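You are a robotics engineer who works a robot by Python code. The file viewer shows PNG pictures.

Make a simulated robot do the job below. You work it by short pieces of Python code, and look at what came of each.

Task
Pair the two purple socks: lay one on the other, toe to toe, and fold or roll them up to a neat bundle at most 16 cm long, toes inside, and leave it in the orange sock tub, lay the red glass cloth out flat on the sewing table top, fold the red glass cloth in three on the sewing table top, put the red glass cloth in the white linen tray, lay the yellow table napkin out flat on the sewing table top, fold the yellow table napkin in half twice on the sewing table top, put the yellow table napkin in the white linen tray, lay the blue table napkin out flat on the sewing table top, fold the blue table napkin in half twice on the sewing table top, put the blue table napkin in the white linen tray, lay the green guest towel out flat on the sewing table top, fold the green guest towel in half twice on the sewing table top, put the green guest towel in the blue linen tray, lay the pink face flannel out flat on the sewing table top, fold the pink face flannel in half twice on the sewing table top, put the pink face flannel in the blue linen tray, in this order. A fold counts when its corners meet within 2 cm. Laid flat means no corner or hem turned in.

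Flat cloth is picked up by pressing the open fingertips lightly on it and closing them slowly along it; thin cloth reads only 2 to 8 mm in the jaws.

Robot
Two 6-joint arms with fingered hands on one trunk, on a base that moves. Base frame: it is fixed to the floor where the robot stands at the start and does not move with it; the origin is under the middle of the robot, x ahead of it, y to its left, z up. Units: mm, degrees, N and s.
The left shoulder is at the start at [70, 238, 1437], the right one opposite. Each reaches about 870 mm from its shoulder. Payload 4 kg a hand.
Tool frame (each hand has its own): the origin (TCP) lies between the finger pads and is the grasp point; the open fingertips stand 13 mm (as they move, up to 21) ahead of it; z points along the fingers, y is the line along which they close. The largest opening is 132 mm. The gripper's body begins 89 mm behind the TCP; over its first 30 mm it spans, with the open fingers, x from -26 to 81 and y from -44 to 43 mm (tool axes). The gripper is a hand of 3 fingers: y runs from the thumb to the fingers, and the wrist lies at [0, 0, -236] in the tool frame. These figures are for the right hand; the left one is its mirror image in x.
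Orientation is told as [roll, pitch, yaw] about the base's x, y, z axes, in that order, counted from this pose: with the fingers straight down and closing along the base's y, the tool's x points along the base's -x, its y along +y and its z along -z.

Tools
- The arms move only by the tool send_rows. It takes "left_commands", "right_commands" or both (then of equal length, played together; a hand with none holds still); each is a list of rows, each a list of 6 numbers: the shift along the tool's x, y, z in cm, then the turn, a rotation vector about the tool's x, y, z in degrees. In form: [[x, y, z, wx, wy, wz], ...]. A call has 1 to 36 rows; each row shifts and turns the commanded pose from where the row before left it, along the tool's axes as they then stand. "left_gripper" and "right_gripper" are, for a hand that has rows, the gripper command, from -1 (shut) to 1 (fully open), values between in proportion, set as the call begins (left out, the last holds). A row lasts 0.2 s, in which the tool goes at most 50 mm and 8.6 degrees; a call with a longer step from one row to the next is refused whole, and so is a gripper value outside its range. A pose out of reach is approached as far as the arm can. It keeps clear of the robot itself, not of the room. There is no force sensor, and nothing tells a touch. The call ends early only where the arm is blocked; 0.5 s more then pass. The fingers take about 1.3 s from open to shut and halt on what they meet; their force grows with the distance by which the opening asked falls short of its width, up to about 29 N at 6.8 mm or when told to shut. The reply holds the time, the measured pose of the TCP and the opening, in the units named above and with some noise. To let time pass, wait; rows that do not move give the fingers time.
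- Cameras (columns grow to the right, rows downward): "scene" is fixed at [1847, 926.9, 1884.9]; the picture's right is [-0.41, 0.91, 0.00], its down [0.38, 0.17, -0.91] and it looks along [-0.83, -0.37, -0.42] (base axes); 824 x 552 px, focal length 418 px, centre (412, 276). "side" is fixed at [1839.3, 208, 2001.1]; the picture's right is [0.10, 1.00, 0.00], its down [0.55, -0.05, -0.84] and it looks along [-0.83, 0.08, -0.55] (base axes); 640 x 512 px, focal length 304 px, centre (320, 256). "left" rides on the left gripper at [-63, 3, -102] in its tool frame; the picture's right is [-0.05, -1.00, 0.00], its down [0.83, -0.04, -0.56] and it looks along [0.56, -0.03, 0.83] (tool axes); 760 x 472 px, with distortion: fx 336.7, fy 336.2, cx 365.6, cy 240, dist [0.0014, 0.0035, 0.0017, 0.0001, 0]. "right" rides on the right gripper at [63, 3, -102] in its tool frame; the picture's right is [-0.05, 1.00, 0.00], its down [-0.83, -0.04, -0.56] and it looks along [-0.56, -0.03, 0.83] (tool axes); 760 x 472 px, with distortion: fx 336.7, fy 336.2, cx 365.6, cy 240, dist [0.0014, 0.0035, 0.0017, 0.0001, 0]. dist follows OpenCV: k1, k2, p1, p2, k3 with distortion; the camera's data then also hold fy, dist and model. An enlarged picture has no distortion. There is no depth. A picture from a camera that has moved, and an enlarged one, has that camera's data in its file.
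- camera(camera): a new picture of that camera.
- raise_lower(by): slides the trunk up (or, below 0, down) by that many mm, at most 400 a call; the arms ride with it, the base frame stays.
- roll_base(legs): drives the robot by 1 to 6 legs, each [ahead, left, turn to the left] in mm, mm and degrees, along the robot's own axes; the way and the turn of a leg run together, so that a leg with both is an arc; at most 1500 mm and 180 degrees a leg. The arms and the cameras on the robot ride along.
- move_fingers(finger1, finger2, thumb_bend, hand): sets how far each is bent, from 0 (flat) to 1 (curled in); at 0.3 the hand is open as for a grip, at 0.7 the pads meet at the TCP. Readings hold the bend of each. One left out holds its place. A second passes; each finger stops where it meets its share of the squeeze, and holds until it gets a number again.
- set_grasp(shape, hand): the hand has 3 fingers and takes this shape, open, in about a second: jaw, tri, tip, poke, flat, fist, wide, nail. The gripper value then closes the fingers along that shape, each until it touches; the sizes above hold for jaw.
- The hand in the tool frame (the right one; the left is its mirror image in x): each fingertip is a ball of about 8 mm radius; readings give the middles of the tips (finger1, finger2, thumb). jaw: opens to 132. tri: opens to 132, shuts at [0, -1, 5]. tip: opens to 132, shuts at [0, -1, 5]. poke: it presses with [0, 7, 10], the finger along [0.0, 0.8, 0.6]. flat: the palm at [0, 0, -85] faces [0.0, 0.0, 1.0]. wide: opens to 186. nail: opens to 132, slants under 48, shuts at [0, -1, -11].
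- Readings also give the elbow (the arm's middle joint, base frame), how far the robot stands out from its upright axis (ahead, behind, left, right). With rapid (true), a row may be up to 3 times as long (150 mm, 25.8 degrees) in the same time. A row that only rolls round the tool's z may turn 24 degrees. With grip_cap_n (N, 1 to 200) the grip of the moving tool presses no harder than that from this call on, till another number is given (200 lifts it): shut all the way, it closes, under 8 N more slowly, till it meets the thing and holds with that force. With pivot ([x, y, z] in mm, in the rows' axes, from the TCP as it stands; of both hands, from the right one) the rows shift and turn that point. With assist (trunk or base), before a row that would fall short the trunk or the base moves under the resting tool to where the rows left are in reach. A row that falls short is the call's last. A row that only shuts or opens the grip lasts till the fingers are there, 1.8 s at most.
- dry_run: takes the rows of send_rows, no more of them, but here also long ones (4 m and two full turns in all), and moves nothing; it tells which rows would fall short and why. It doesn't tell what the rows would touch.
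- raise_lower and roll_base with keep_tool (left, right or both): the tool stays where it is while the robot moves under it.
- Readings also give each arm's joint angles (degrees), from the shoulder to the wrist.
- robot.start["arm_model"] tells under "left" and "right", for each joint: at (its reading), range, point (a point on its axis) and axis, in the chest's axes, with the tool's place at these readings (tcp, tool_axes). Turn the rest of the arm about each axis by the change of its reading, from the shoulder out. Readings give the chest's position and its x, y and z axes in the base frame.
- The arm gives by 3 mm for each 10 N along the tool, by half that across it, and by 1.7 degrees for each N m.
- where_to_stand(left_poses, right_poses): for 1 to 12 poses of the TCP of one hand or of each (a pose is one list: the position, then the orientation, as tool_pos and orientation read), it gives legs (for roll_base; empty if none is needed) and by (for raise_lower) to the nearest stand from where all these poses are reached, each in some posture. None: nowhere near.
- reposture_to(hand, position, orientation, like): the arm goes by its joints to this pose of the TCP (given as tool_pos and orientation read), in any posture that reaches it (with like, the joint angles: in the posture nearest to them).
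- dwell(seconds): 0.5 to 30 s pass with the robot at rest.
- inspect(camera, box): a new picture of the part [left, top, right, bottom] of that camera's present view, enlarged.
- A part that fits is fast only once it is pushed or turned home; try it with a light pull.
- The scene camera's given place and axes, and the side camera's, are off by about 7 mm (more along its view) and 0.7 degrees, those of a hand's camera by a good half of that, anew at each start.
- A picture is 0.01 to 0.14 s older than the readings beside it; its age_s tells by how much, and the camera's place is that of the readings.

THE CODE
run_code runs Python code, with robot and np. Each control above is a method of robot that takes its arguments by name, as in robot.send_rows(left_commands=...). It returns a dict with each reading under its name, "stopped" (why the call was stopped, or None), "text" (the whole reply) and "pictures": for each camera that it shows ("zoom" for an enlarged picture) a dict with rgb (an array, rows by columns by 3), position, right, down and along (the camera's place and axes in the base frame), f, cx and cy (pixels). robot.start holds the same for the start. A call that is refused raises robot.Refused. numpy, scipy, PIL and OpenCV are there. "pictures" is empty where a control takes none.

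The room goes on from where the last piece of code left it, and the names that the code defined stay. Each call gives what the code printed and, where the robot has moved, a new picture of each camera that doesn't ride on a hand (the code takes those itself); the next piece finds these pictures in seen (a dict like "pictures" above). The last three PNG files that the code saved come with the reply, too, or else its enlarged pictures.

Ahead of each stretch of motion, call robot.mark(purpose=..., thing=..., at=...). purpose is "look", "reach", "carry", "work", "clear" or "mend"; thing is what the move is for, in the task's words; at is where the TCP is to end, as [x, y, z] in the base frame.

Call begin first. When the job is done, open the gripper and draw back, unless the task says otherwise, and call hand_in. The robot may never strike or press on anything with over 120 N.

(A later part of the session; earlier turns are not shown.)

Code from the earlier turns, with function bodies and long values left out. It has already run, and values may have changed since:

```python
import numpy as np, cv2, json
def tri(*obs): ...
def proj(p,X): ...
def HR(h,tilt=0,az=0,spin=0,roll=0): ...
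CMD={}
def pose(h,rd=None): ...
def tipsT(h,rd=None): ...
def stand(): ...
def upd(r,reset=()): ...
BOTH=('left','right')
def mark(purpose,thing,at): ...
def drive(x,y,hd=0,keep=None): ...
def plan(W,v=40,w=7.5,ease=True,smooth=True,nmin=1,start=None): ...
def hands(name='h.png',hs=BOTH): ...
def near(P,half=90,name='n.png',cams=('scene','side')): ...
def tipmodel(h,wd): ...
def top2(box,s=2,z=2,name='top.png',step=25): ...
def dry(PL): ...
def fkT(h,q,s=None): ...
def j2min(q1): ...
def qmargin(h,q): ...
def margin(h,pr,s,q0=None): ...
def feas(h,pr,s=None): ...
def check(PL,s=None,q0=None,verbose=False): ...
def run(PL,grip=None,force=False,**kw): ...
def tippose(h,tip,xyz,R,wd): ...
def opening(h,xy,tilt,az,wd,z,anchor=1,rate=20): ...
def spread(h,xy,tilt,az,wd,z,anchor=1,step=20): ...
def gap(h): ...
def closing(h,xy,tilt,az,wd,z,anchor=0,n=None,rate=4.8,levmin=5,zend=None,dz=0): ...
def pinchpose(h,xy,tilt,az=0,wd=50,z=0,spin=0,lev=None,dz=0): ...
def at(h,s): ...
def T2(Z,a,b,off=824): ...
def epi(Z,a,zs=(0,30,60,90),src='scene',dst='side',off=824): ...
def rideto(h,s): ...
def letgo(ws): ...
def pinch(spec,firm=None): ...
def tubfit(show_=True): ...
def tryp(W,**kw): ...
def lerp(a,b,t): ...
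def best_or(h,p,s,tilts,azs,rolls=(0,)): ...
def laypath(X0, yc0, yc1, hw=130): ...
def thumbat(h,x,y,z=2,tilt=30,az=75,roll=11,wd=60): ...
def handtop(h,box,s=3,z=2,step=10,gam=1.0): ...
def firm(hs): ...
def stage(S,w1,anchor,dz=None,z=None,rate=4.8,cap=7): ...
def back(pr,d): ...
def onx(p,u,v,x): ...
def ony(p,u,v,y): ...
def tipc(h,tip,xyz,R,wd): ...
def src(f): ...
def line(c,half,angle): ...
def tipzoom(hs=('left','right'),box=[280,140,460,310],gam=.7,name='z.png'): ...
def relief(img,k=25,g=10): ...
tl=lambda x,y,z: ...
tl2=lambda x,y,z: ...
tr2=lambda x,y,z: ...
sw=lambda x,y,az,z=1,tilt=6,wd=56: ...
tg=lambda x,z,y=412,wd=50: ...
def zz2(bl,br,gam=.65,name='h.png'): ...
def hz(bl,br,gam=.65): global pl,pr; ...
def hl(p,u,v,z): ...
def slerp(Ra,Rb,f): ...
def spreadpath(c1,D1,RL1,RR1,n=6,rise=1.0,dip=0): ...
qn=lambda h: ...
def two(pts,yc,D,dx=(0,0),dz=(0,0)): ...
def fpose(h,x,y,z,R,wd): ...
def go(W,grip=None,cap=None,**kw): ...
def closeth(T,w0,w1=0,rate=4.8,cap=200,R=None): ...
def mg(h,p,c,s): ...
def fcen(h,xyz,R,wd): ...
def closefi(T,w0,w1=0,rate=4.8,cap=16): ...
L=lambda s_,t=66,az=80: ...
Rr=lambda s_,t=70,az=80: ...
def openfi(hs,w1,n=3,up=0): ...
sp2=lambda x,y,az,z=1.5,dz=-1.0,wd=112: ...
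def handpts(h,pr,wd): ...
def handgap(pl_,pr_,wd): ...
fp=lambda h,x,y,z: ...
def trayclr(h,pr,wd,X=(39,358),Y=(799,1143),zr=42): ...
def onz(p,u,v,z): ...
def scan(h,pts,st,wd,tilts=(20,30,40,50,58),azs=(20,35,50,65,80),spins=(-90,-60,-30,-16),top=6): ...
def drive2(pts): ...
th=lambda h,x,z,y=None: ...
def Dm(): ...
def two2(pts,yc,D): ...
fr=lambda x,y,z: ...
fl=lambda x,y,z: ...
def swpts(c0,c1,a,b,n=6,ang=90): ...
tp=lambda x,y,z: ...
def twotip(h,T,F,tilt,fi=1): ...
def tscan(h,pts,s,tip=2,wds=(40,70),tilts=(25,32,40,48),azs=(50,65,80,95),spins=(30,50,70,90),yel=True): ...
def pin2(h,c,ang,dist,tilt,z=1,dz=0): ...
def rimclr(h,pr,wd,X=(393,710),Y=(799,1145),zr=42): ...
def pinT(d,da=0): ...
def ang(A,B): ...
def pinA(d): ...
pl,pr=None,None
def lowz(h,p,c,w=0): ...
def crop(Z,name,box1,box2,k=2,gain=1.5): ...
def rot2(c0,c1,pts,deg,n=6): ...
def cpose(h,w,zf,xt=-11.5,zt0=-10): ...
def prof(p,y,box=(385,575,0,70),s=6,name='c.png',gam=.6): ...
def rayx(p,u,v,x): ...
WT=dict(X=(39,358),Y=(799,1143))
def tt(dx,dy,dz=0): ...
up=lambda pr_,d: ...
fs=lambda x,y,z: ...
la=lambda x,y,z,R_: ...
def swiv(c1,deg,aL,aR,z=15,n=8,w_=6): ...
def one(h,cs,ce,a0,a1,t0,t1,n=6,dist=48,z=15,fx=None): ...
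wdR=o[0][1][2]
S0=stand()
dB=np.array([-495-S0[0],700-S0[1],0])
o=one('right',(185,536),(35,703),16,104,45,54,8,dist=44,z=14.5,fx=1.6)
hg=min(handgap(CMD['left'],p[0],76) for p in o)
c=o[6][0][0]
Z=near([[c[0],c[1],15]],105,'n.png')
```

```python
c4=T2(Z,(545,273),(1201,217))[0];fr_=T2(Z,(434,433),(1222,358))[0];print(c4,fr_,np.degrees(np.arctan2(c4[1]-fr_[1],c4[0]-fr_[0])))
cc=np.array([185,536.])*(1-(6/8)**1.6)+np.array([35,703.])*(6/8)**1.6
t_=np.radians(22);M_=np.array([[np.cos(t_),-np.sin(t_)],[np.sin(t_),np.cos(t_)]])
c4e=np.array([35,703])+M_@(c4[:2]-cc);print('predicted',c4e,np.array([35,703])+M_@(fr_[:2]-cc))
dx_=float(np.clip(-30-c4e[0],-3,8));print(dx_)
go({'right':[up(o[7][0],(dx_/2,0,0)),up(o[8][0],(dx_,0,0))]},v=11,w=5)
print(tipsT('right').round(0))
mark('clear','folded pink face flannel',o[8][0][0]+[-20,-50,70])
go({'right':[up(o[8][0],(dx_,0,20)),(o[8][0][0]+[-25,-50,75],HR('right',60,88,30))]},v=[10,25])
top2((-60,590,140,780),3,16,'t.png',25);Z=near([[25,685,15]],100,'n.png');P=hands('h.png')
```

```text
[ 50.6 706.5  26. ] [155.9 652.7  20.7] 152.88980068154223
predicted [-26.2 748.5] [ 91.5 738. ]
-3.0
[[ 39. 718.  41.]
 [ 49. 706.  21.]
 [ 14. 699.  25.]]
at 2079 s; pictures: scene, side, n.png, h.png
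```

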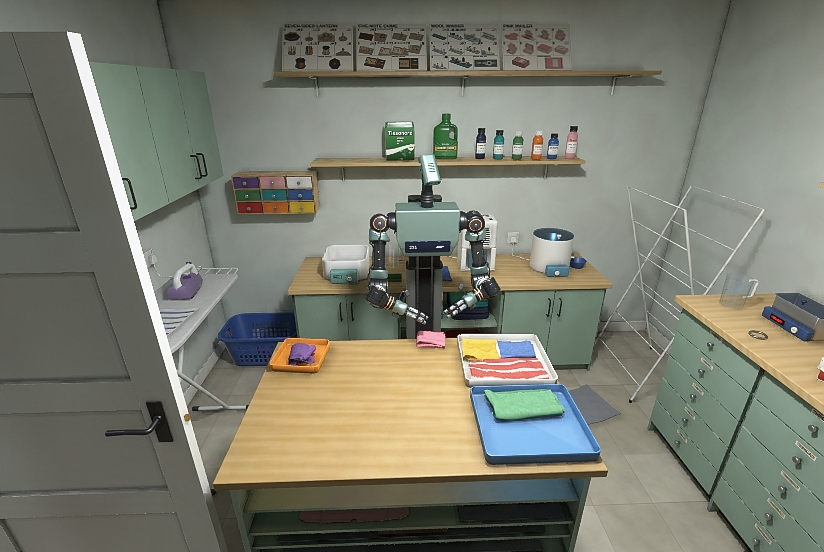

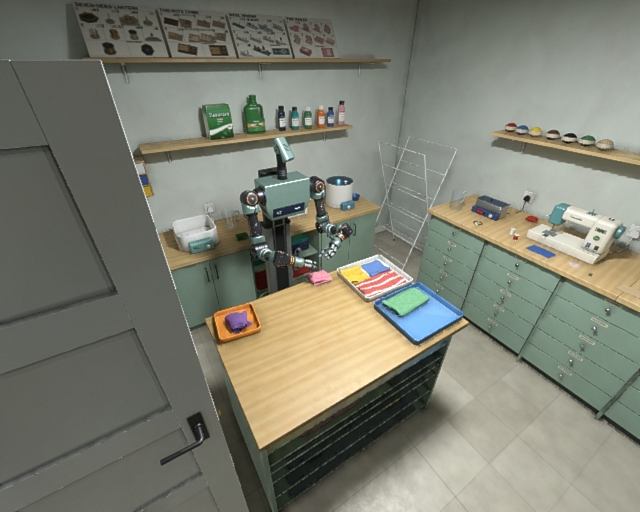

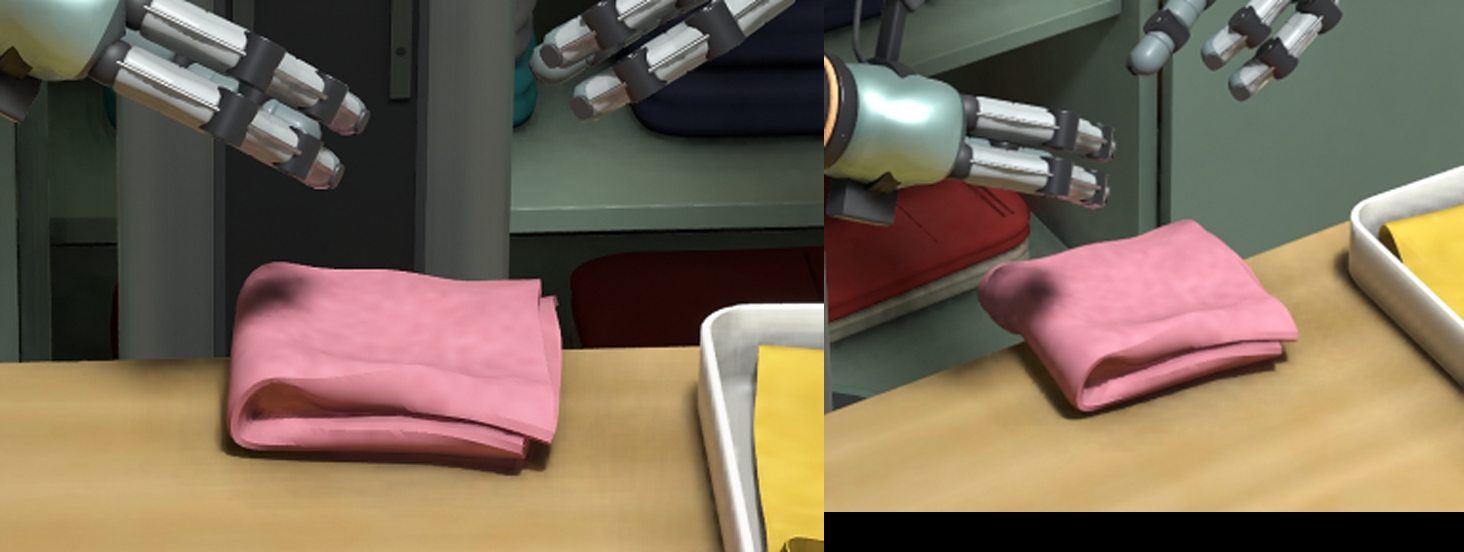

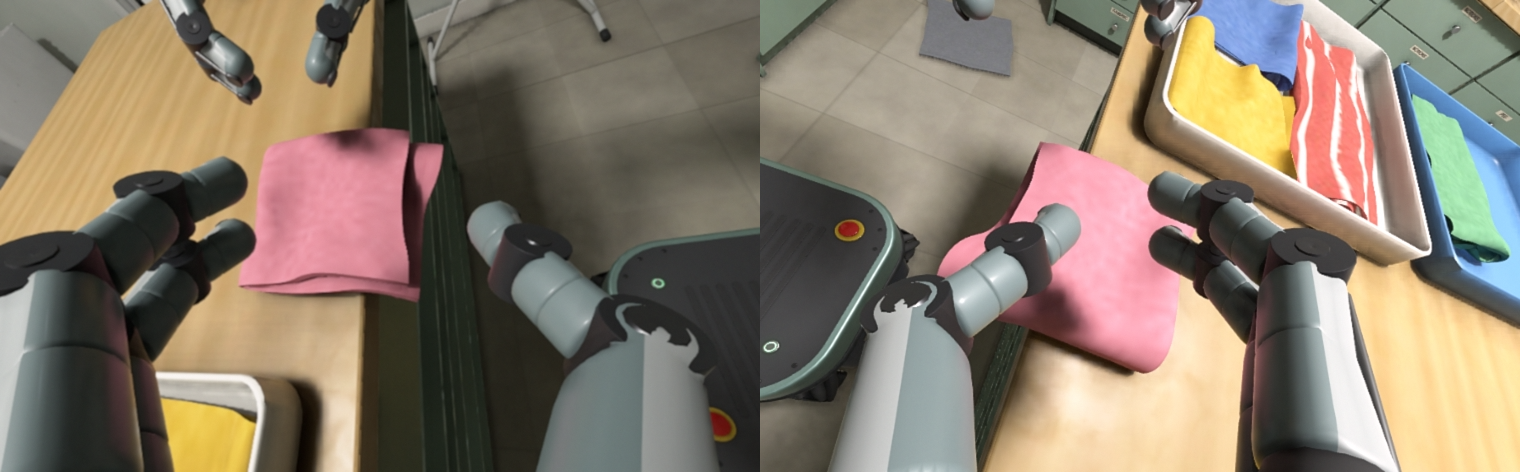

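```python
print('c4',T2(Z,(541,279),(1195,220)),'c3',T2(Z,(555,296),(1200,228)),'top farL',T2(Z,(551,443),(1298,341)),'low farL',T2(Z,(524,452),(1280,355)),'loop far',T2(Z,(229,420),(1078,395)))
hz((220,110,470,320),(170,120,440,390))
print('left cam',[onz(P['left'],u,v,z).round() for u,v,z in ((408,287,20),(419,301,12),(408,130,30),(443,145,22),(240,288,20))])
```

```text
c4 (array([-18.3, 746.9,  20.4]), [0.1, 0.1]) c3 (array([-23.3, 753.4,   9.3]), [0.0, 0.0]) top farL (array([ 92.3, 738.7,  16.5]), [0.5, 0.5]) low farL (array([ 91.4, 728.5,  11.6]), [0.9, 0.9]) loop far (array([ 76. , 617.8,  20.1]), [0.1, 0.1])
left cam [array([-35., 751.,  20.]), array([-39., 757.,  12.]), array([-41., 643.,  30.]), array([-62., 657.,  22.]), array([ 91., 738.,  20.])]
at 2079 s; pictures: h.png
```

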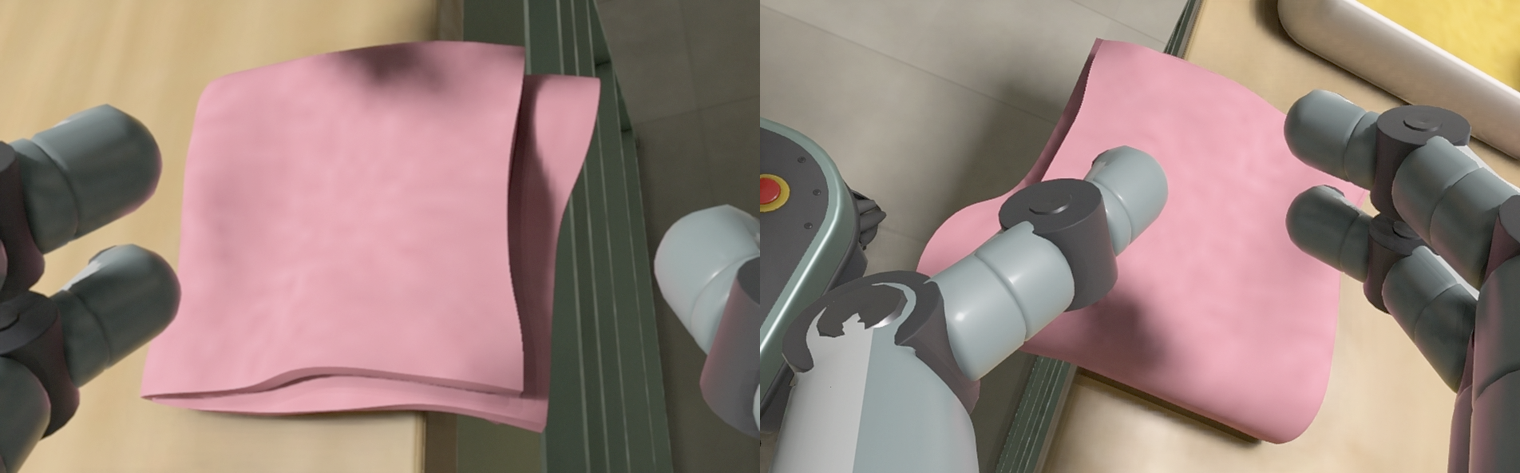

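```python
Y={'left':726,'right':654};wd=76;Rh={h:HR(h,70,73,66,5) for h in BOTH}
print(handgap(th('left',-13,-6),th('right',-13,-6),76))
W={'left':[th('left',-80,14,742),th('left',-72,-12,735)],'right':[th('right',-92,30,636),th('right',-90,-8,645)]}
PL=plan(W,v=[30,20]);hg=min(handgap(a,b,76) for a,b in zip(PL['left'],PL['right']));print(hg);assert hg>10
mark('reach','folded pink face flannel, open side',th('left',-13,-6)[0])
go(W,grip={h:wd for h in BOTH},v=[30,20])
print(tipsT('left').round(0),tipsT('right').round(0))
P=hands('h0.png');print(proj(P['left'],np.array([-30,745,5.])),proj(P['right'],np.array([-35,640,10.])))
Z=near([[25,685,15]],100,'n.png')
```

```text
4.79713195979366
26.770592760704183
[[-46. 710.  74.]
 [-24. 720.  67.]
 [-73. 736. -12.]] [[-62. 669.  78.]
 [-42. 657.  70.]
 [-91. 643.  -7.]]
[396.1 308.5] [340.6 297.1]
at 2081 s; pictures: scene, side, h0.png, n.png
```

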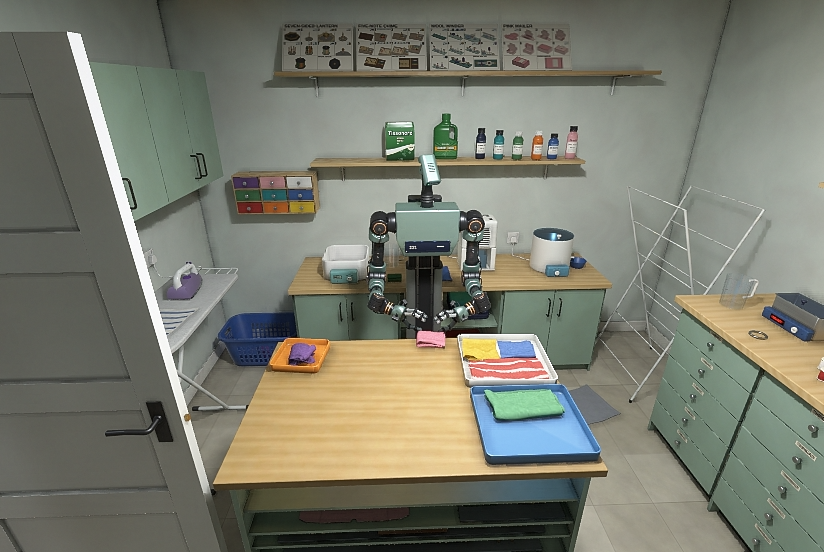

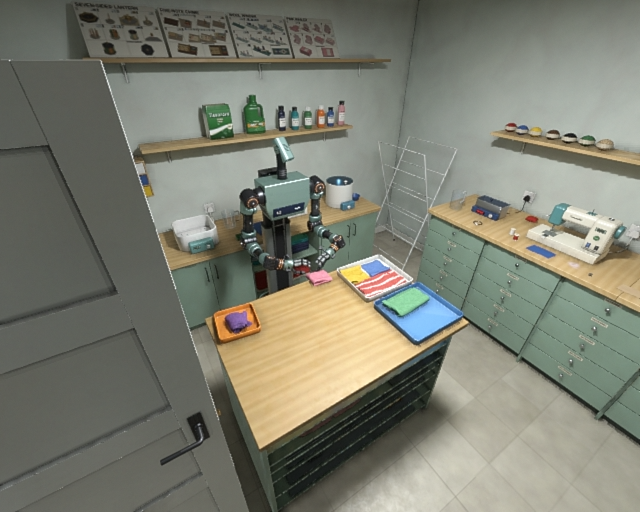

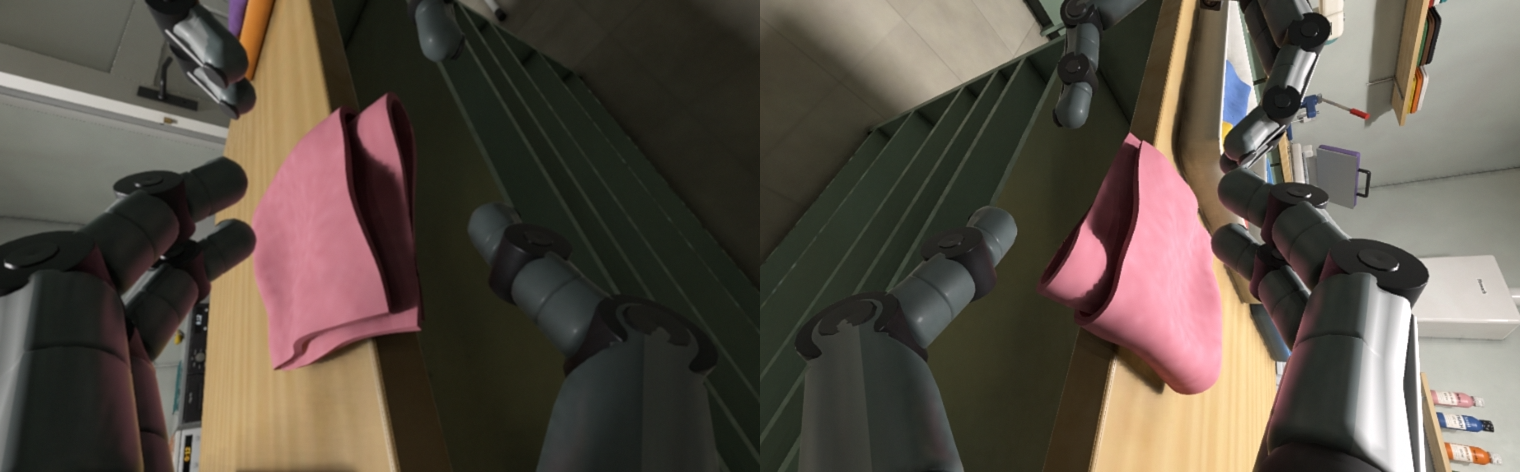

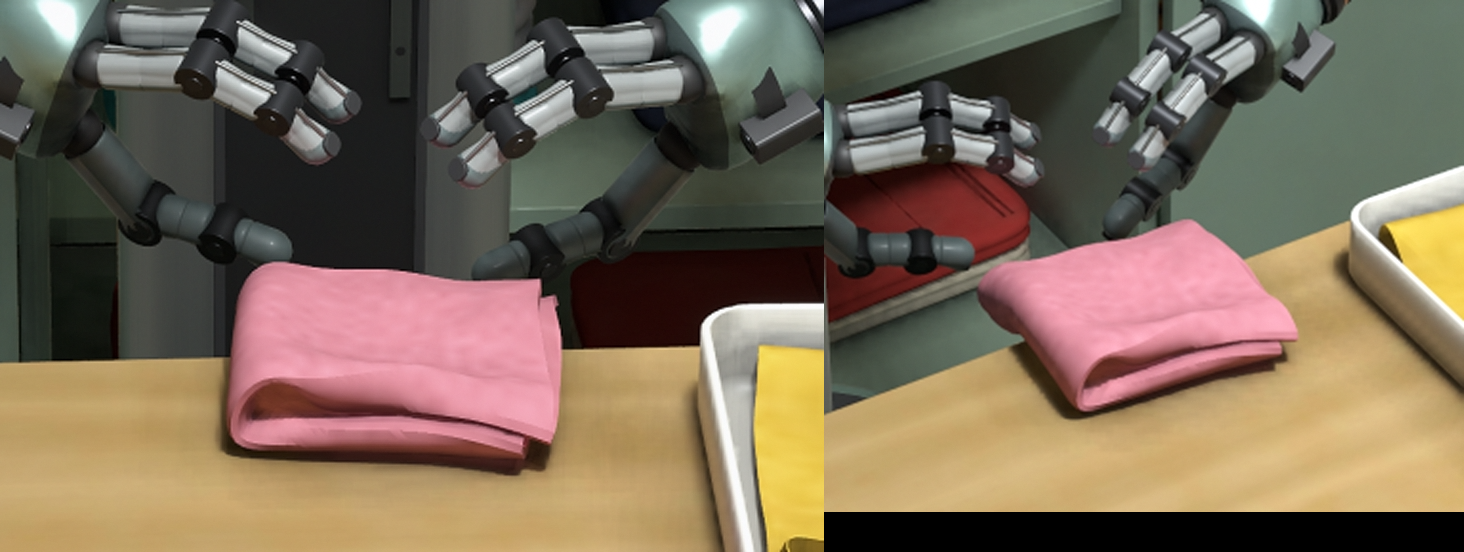

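```python
hz((340,250,460,350),(330,110,430,230),.42)
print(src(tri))
Pl=P['left']
```

```text
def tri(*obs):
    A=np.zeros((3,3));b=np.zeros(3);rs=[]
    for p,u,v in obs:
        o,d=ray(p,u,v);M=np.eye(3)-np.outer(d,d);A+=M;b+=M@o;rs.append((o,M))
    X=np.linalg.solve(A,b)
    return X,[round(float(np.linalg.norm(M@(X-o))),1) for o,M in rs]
at 2081 s; pictures: h.png
```

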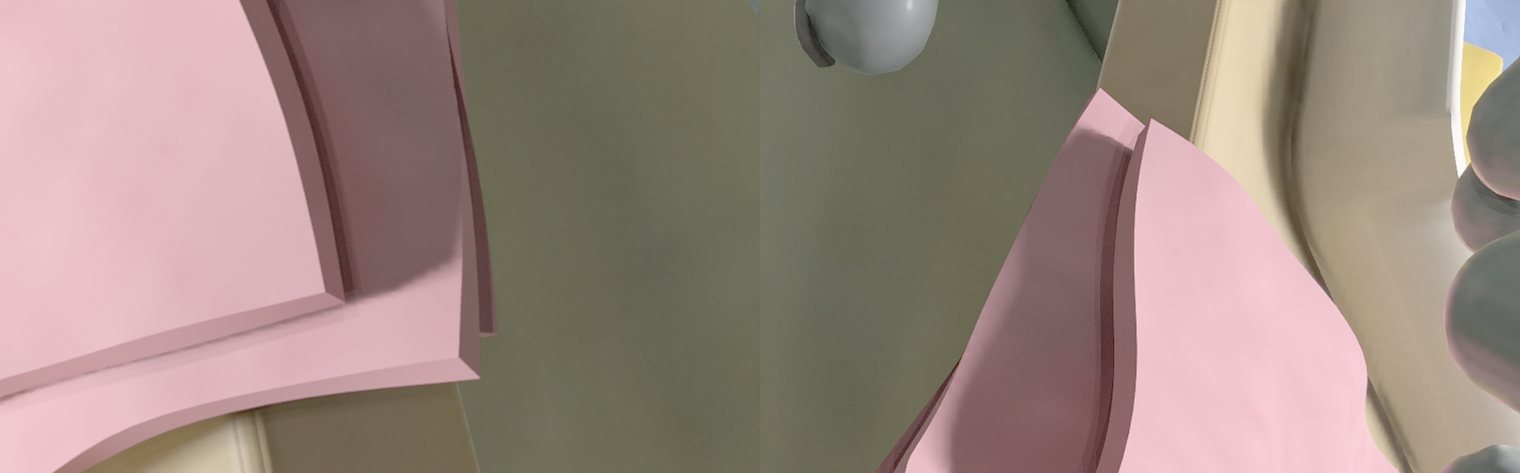

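```python
a4=tri((pl,325,293),(pr,1151-760,119));a3=tri((pl,459,357),(pr,1101-760,88));print(a4,a3)
print([onz(pl,497,335,a3[0][2]-d).round(1) for d in (6,9,12)],pl['position'])
```

```text
(array([-33.6, 748.1,  12.4]), [0.6, 0.6]) (array([-37.1, 754.9,   3.5]), [0.7, 0.7])
[array([-36.5, 752.7,  -2.5]), array([-33. , 751.5,  -5.5]), array([-29.5, 750.2,  -8.5])] [-138.4  789.6   84.6]
at 2081 s; pictures: none, as the robot has not moved
```

```python
Y={'left':731,'right':656};Rh={h:HR(h,74,73,66,2) for h in BOTH}
W={'left':[th('left',x,z) for x,z in ((-60,-27),(-42,-33),(-24,-33),(-10.5,-31),(-10.5,-20),(-12,-12),(-14,-8))],'right':[th('right',x,z) for x,z in ((-78,-26),(-52,-32),(-26,-32),(-10.5,-30),(-10.5,-20),(-12,-12),(-14,-8))]}
PL=plan(W,v=[18,16,14,10,9,8,7]);hg=min(handgap(a,b,76) for a,b in zip(PL['left'],PL['right']));rc=min(rimclr('left',a,76,**WT)[0] for a in PL['left']);print(hg,rc);assert hg>8 and rc>10
H_=handpts('left',W['left'][-1],76);print(H_[14:].round(0))
go(W,v=[18,16,14,10,9,8,7])
print(tipsT('left').round(0),tipsT('right').round(0))
P=hands('h0.png');Z=near([[15,690,15]],90,'n.png')
```

```text
21.74094045939546 21.8
[[-14. 731.  -8.]
 [-19. 742.  -7.]
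 [-23. 753.  -7.]
 [-29. 766.  -7.]
 [-36. 780.  -8.]
 [-35. 798.  12.]
 [-35. 815.  31.]]
[[ 14. 712.  79.]
 [ 36. 721.  71.]
 [-15. 730.  -8.]] [[ 17. 672.  81.]
 [ 37. 662.  71.]
 [-14. 653.  -5.]]
at 2084 s; pictures: scene, side, h0.png, n.png
```

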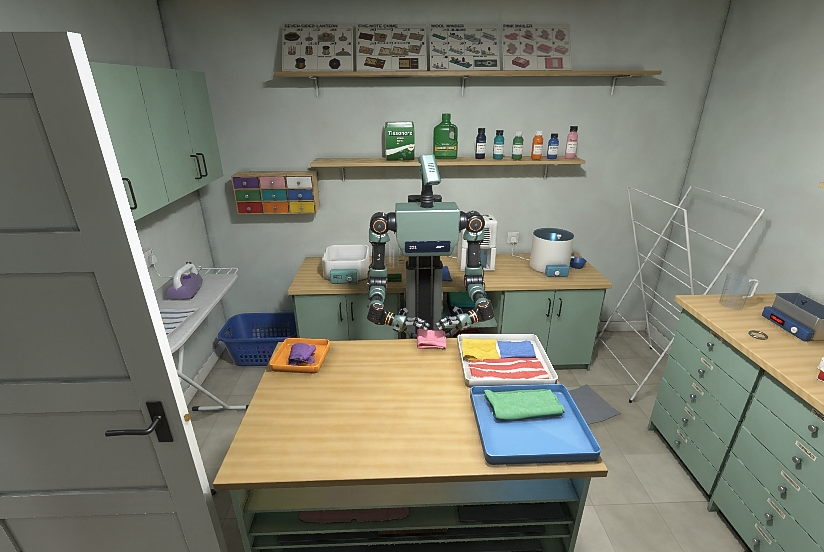

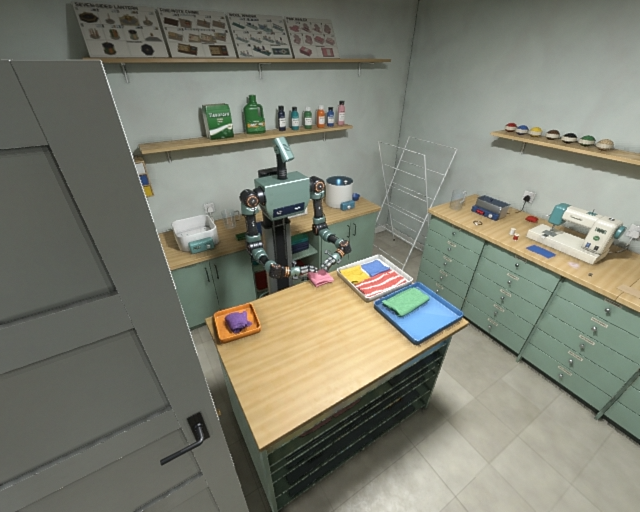

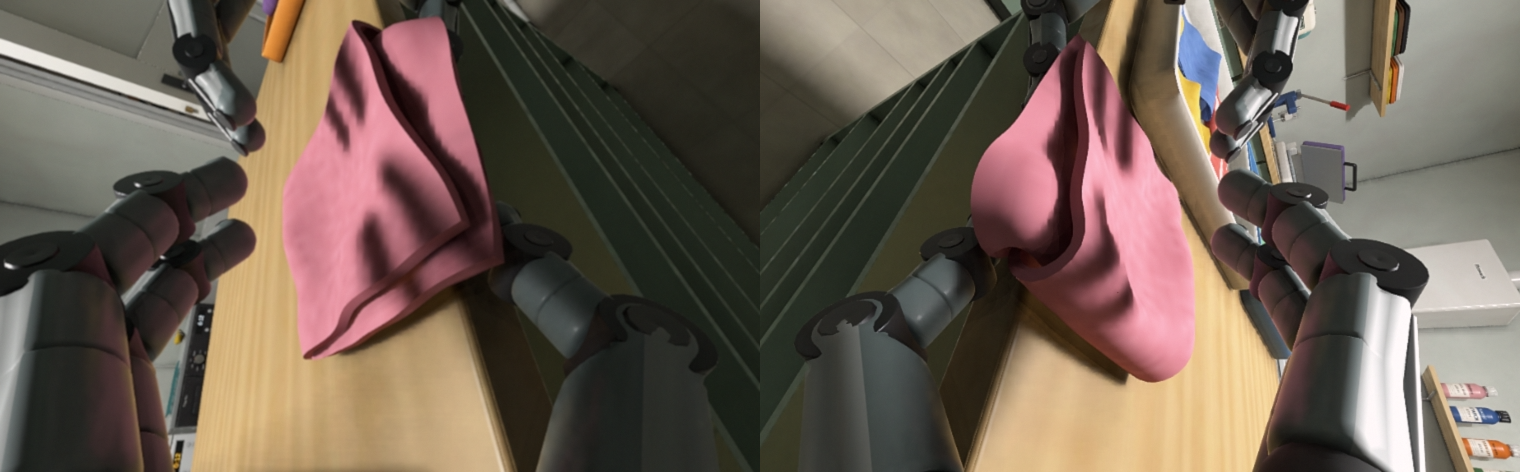

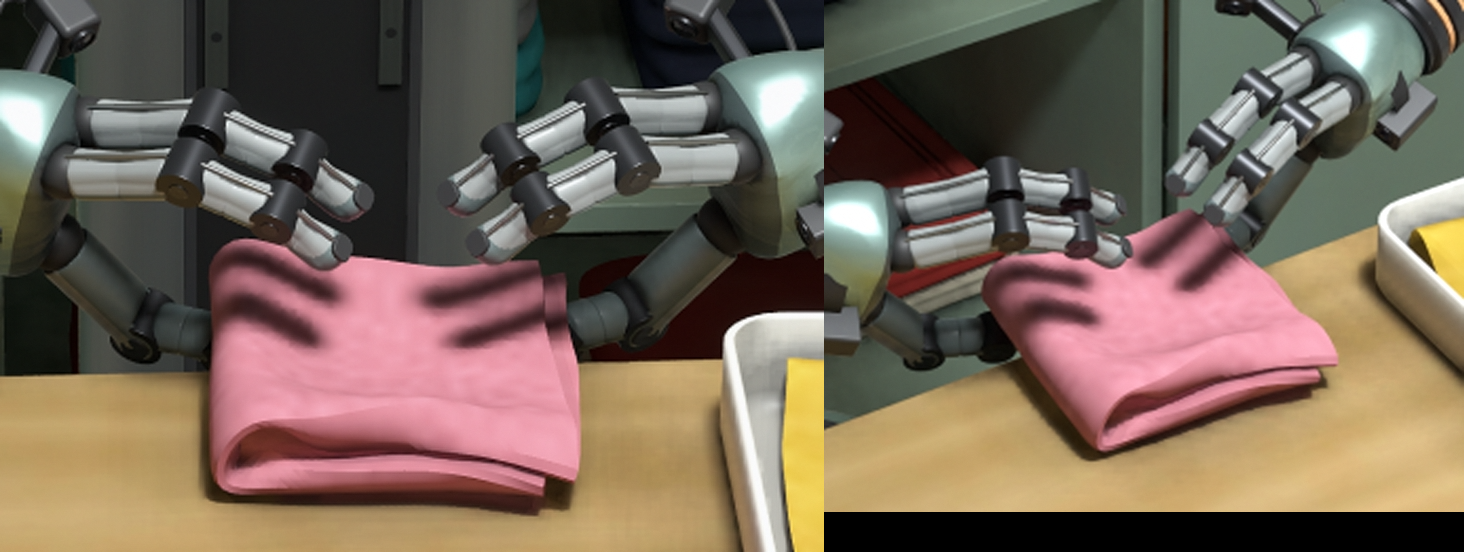

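```python
TT={'left':[-14,731,-7],'right':[-13,656,-7]}
n=16
PL={'left':[tipc('left',2,TT['left'],Rh['left'],max(76-4.8*(i+1),6)) for i in range(n)],'right':[tipc('right',2,TT['right'],Rh['right'],max(76-4.8*(i+1),34)) for i in range(n)]}
run(PL,grip={'left':0,'right':34},grip_cap_n=16)
run({'right':[tipc('right',2,TT['right'],Rh['right'],max(34-4.8*(i+1),6)) for i in range(7)]},grip={'right':0},grip_cap_n=16)
print(gap('left'),gap('right'),pose('left')[0],pose('right')[0],CMD['left'][0],CMD['right'][0])
P=hands('h0.png');Z=near([[15,690,15]],90,'n.png')
```

```text
[20.7 26.3] [26.4 31.3] [ -9.9 732.6   6.5] [ -8.8 651.8   8.2] [-10.  733.2   4.8] [ -9.  653.8   4.8]
at 2089 s; pictures: scene, side, h0.png, n.png
```

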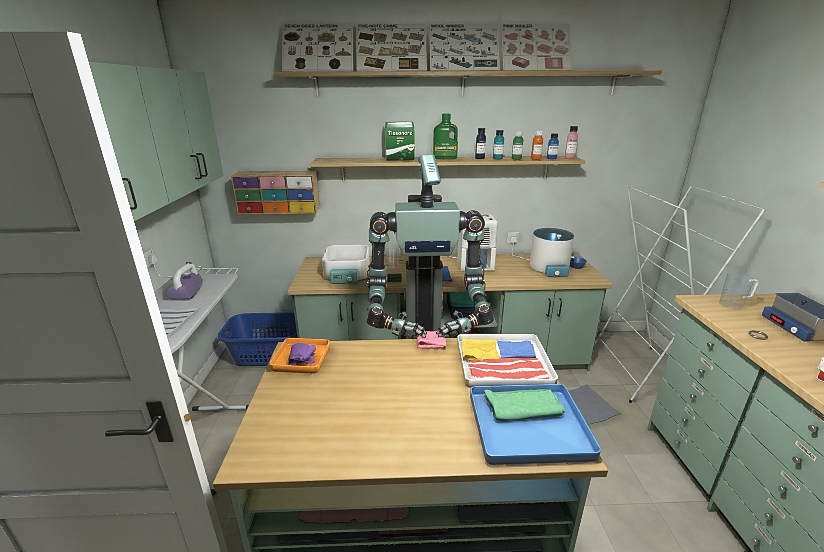

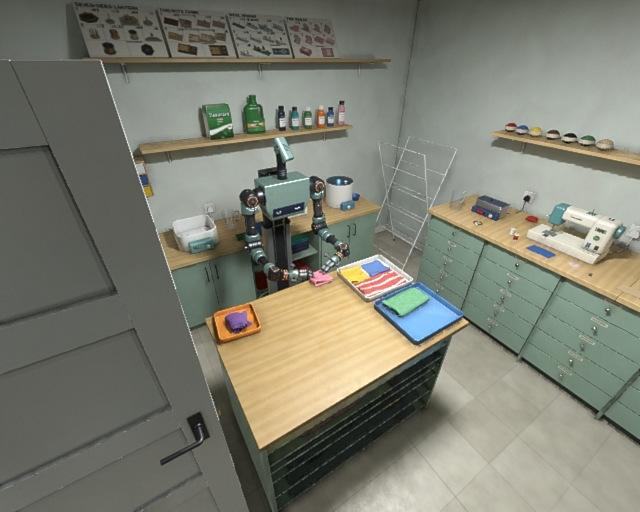

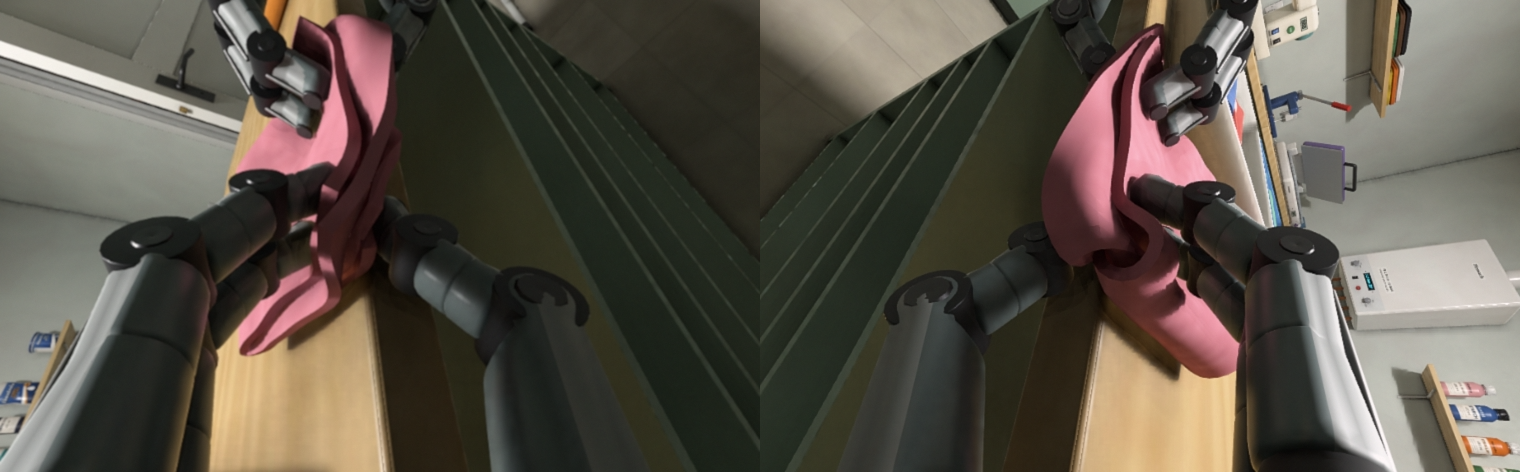

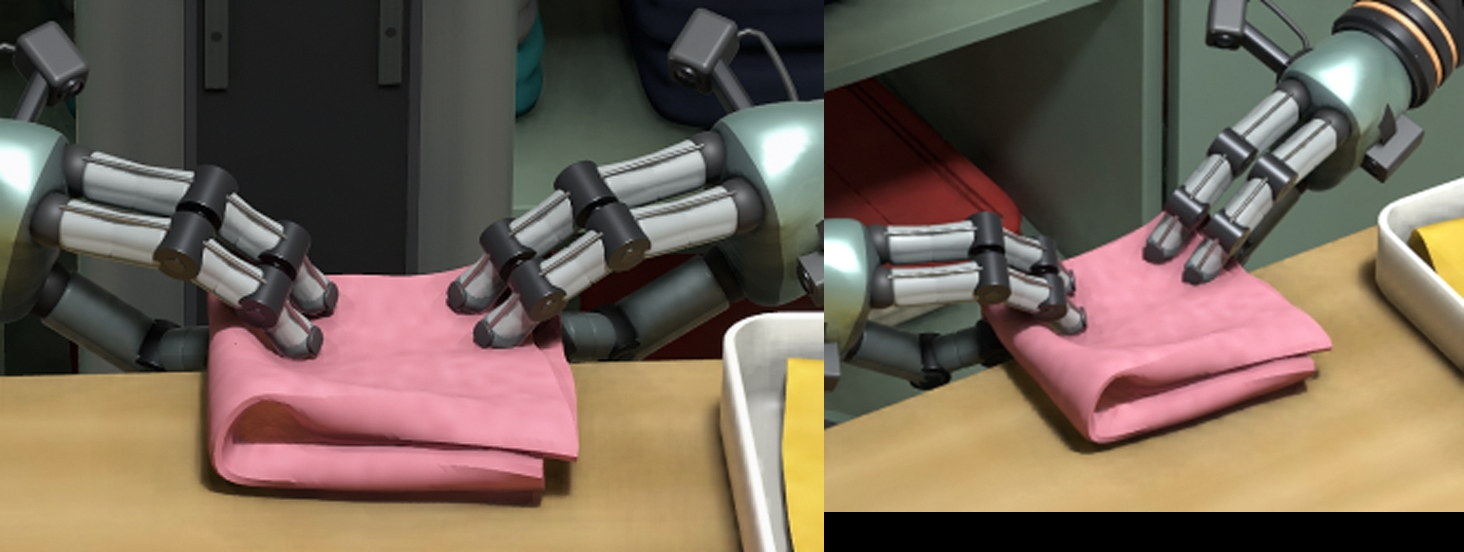

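```python
yc=693.5;D=78
W=two([(-2,35,(72,73,64,2)),(60,120,(66,70,58,0)),(120,175,(62,66,55,0))],yc,D)
mark('carry','folded pink face flannel to the blue tray',[425,1005,70])
go(W,v=[12,24,28])
upd(robot.dwell(seconds=.5),BOTH)
print(gap('left'),gap('right'))
Z=near([[150,690,130]],100,'n.png');P=hands('h0.png')
Zg=near([[400,850,30],[545,1110,30]],35,'g.png')
```

```text
[22.1 24.6] [25.6 26.6]
at 2092 s; pictures: scene, side, n.png, h0.png, g.png
```

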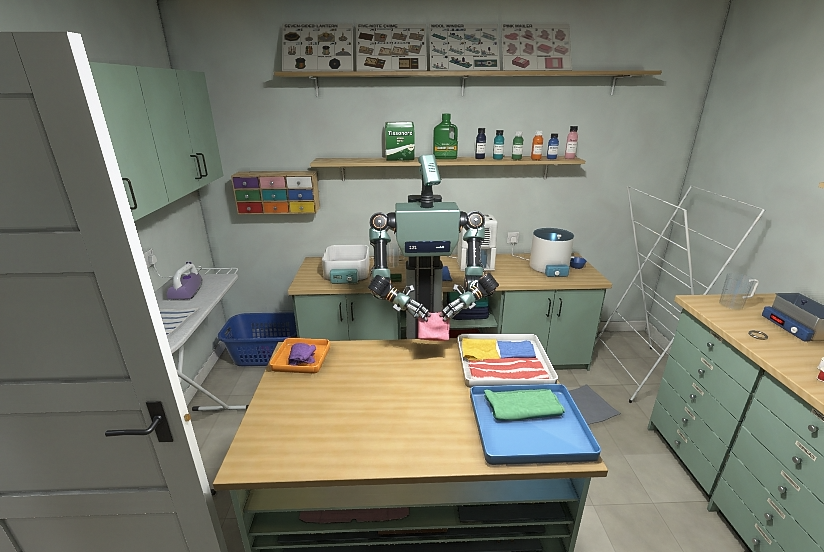

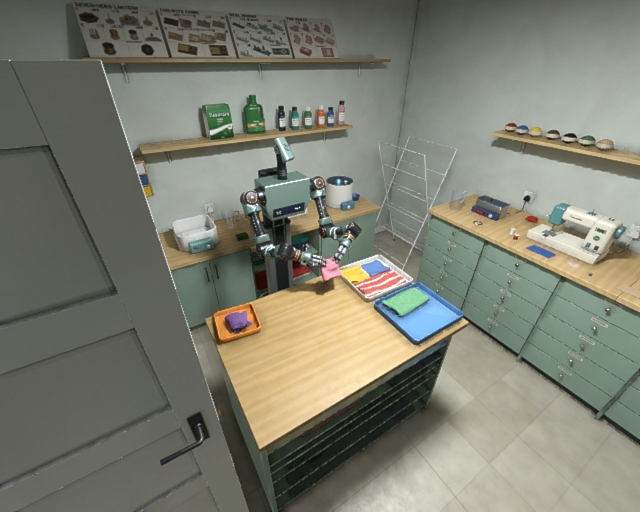

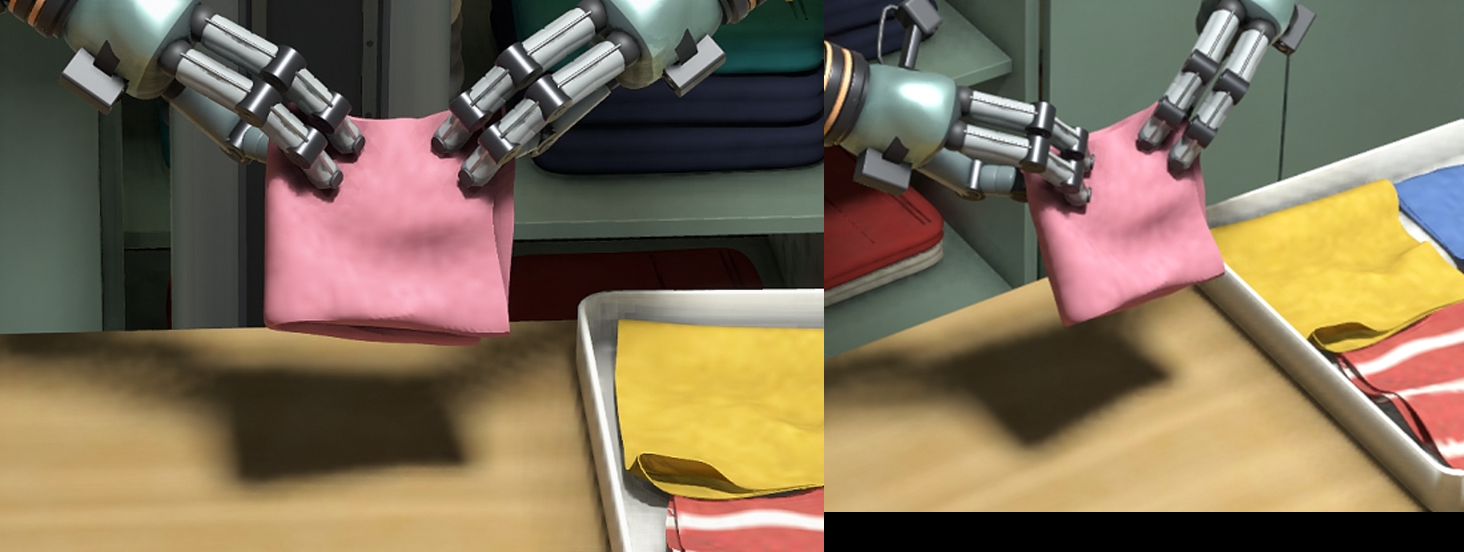

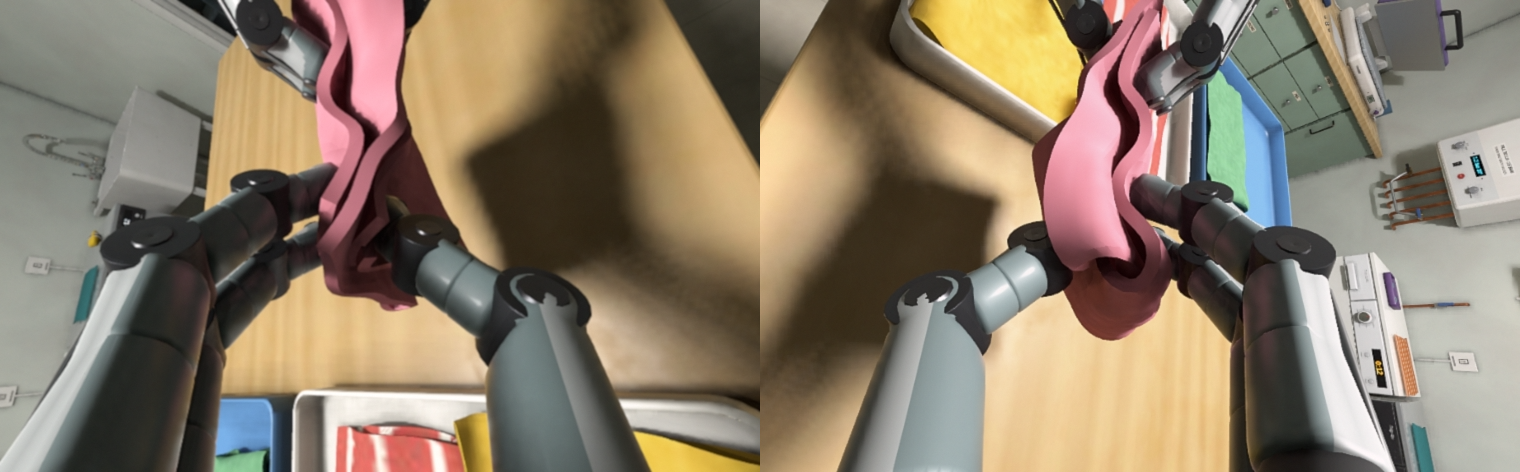

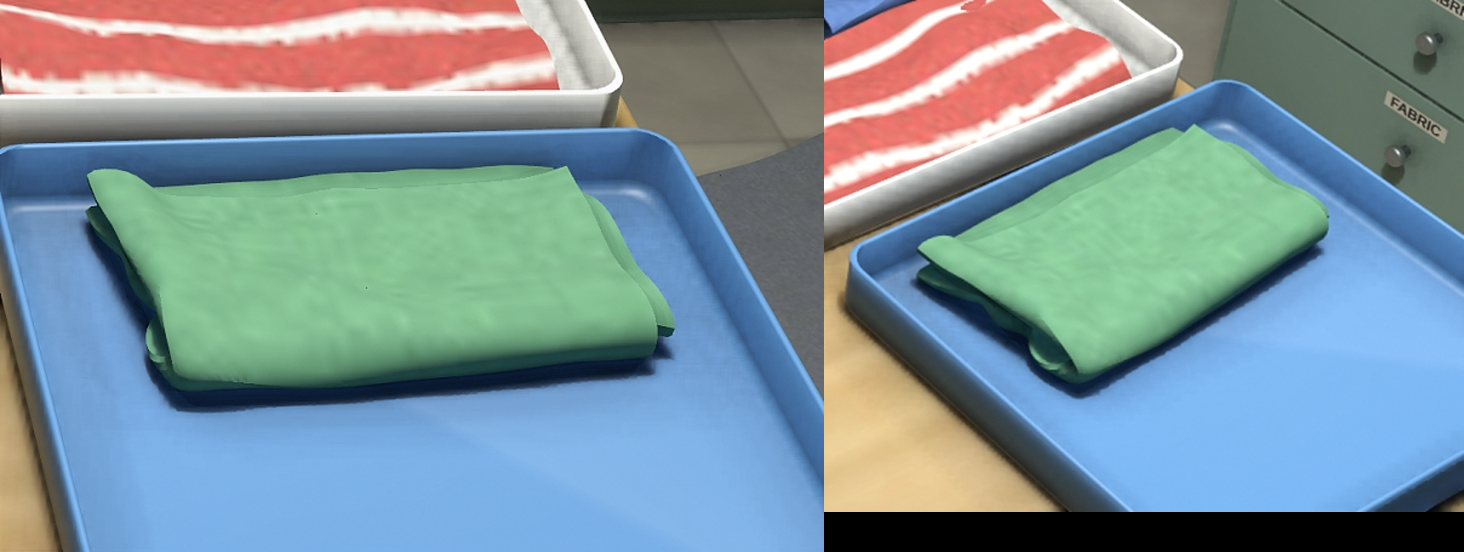

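```python
print('pink farR',T2(Z,(266,327),(1066,325)),'farL top',T2(Z,(508,333),(1223,273)),'farL low',T2(Z,(479,343),(1195,288)))
print('green c4',T2(Zg,(567,166),(1194,124)),'c3',T2(Zg,(550,167),(1175,128)),'nearR',T2(Zg,(88,175),(918,247)),'farR',T2(Zg,(175,372),(1077,376)),'farL',T2(Zg,(657,330),(1328,222)))
print(pose('left')[0],pose('right')[0])
for tz in (418,340,280):
  s=(-288,965,0,tz)
  print(tz,[[mg('left',(x,1004,z),a,s) for a in ((62,66,55),(64,56,55),(66,46,55))] for x,z in ((440,70),(470,100),(520,80),(560,70),(580,50))])
```

```text
pink farR (array([175.3, 621.6, 112.4]), [0.0, 0.0]) farL top (array([169.7, 745.5, 101.1]), [0.6, 0.6]) farL low (array([158.4, 732.1,  87.6]), [1.1, 1.1])
green c4 (array([ 412.7, 1089.9,   34.9]), [0.4, 0.4]) c3 (array([ 401.2, 1086.5,   24.9]), [0.4, 0.4]) nearR (array([409.2, 849.2,  35.4]), [0.0, 0.0]) farR (array([535.5, 865.2,  23.2]), [1.3, 1.3]) farL (array([ 524.3, 1094.8,   30.1]), [0.5, 0.5])
[120.7 731.  177.2] [121.2 654.7 177.6]
418 [[15, 26, 16], [-5, 20, 21], [-43, -18, -4], [-79, -56, -39], [-102, -82, -71]]
340 [[25, 17, 10], [17, 28, 19], [-25, 3, 19], [-61, -35, -12], [-82, -57, -39]]
280 [[13, 2, -6], [21, 14, 4], [-16, 11, 19], [-52, -24, -35], [-72, -45, -23]]
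at 2092 s; pictures: none, as the robot has not moved
```

```python
drive(-293,975,0)
for h in BOTH: CMD[h]=pose(h)
S0=stand();print(S0,CMD['left'][0],CMD['right'][0],gap('left'),gap('right'))
for a in ((62,60,70),(62,60,80),(58,58,80),(60,56,88),(56,54,75),(54,58,66)):
    print(a,[mg('left',(x,1014,z),a,S0) for x,z in ((478,125),(472,95),(450,64))],rimclr('left',(np.array([450,1014,64.]),HR('left',*a)),18),HR('left',*a)[:,1].round(2))
print(Rh['left'][:,1].round(2))
```

```text
(np.float64(-291.6694095232317), np.float64(974.6875014836137), 0.010000000000001563, np.float64(419.0)) [ 318.4 1008.1  177.5] [319.3 930.9 178.6] [22.1 24.6] [25.6 26.6]
(62, 60, 70) [14, 11, 16] (-1.2, 34.8) [ 0.5 -0.2  0.8]
(62, 60, 80) [14, 11, 16] (5.0, 32.8) [ 0.4 -0.3  0.9]
(58, 58, 80) [17, 15, 19] (3.5, 37.2) [ 0.4 -0.3  0.8]
(60, 56, 88) [19, 18, 21] (6.9, 34.4) [ 0.3 -0.4  0.9]
(56, 54, 75) [21, 19, 23] (-0.6, 38.3) [ 0.5 -0.3  0.8]
(54, 58, 66) [16, 15, 19] (2.1, 39.3) [ 0.6 -0.2  0.7]
[ 0.4 -0.1  0.9]
at 2095 s; pictures: scene, side
```

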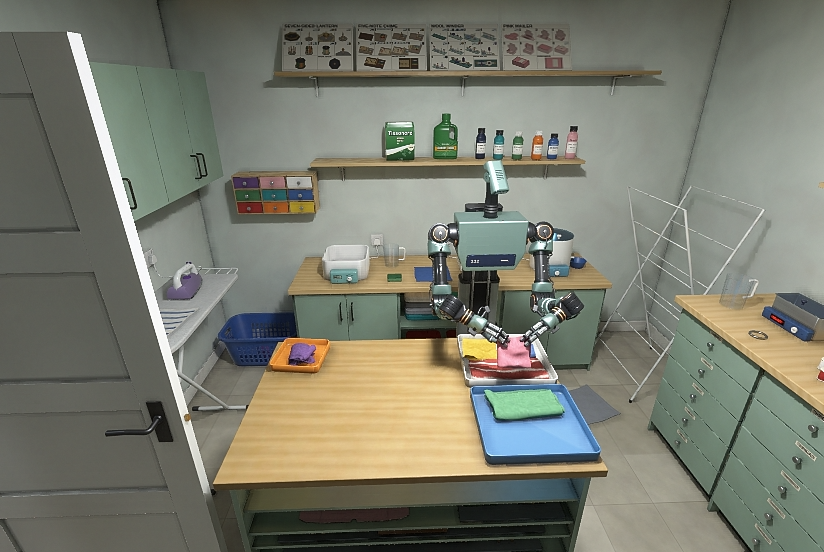

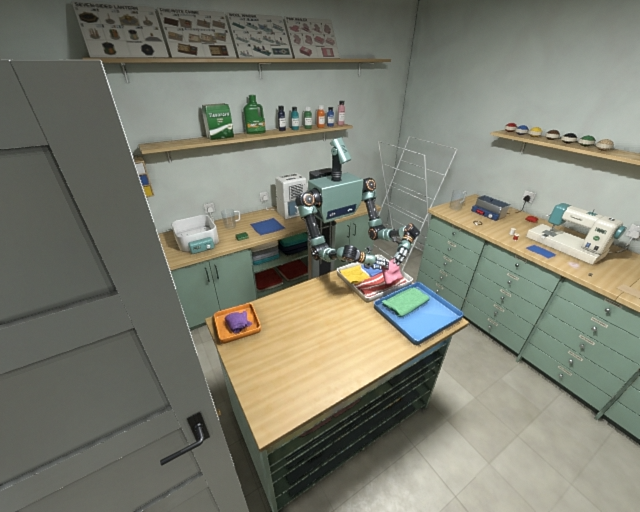

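```python
yc=975;D=77
go(two([(410,165,(62,63,68)),(478,128,(61,59,80))],yc,D),v=[28,18])
print(gap('left'),gap('right'),pose('left')[0],pose('right')[0])
Z=near([[490,970,80]],105,'n.png');P=hands('h0.png')
for z in (66,70):
    pr_=(np.array([450,1013.5,z]),HR('left',60,59,84));print(z,rimclr('left',pr_,18),rimclr('left',(pr_[0]+pr_[1][:,1]*12,pr_[1]),42))
```

```text
[22.9 23.2] [25.6 26.1] [ 481.7 1013.3  126.3] [479.5 939.9 125.2]
66 (7.3, 36.6) (11.1, 39.4)
70 (8.5, 40.6) (13.2, 43.4)
at 2097 s; pictures: scene, side, n.png, h0.png
```

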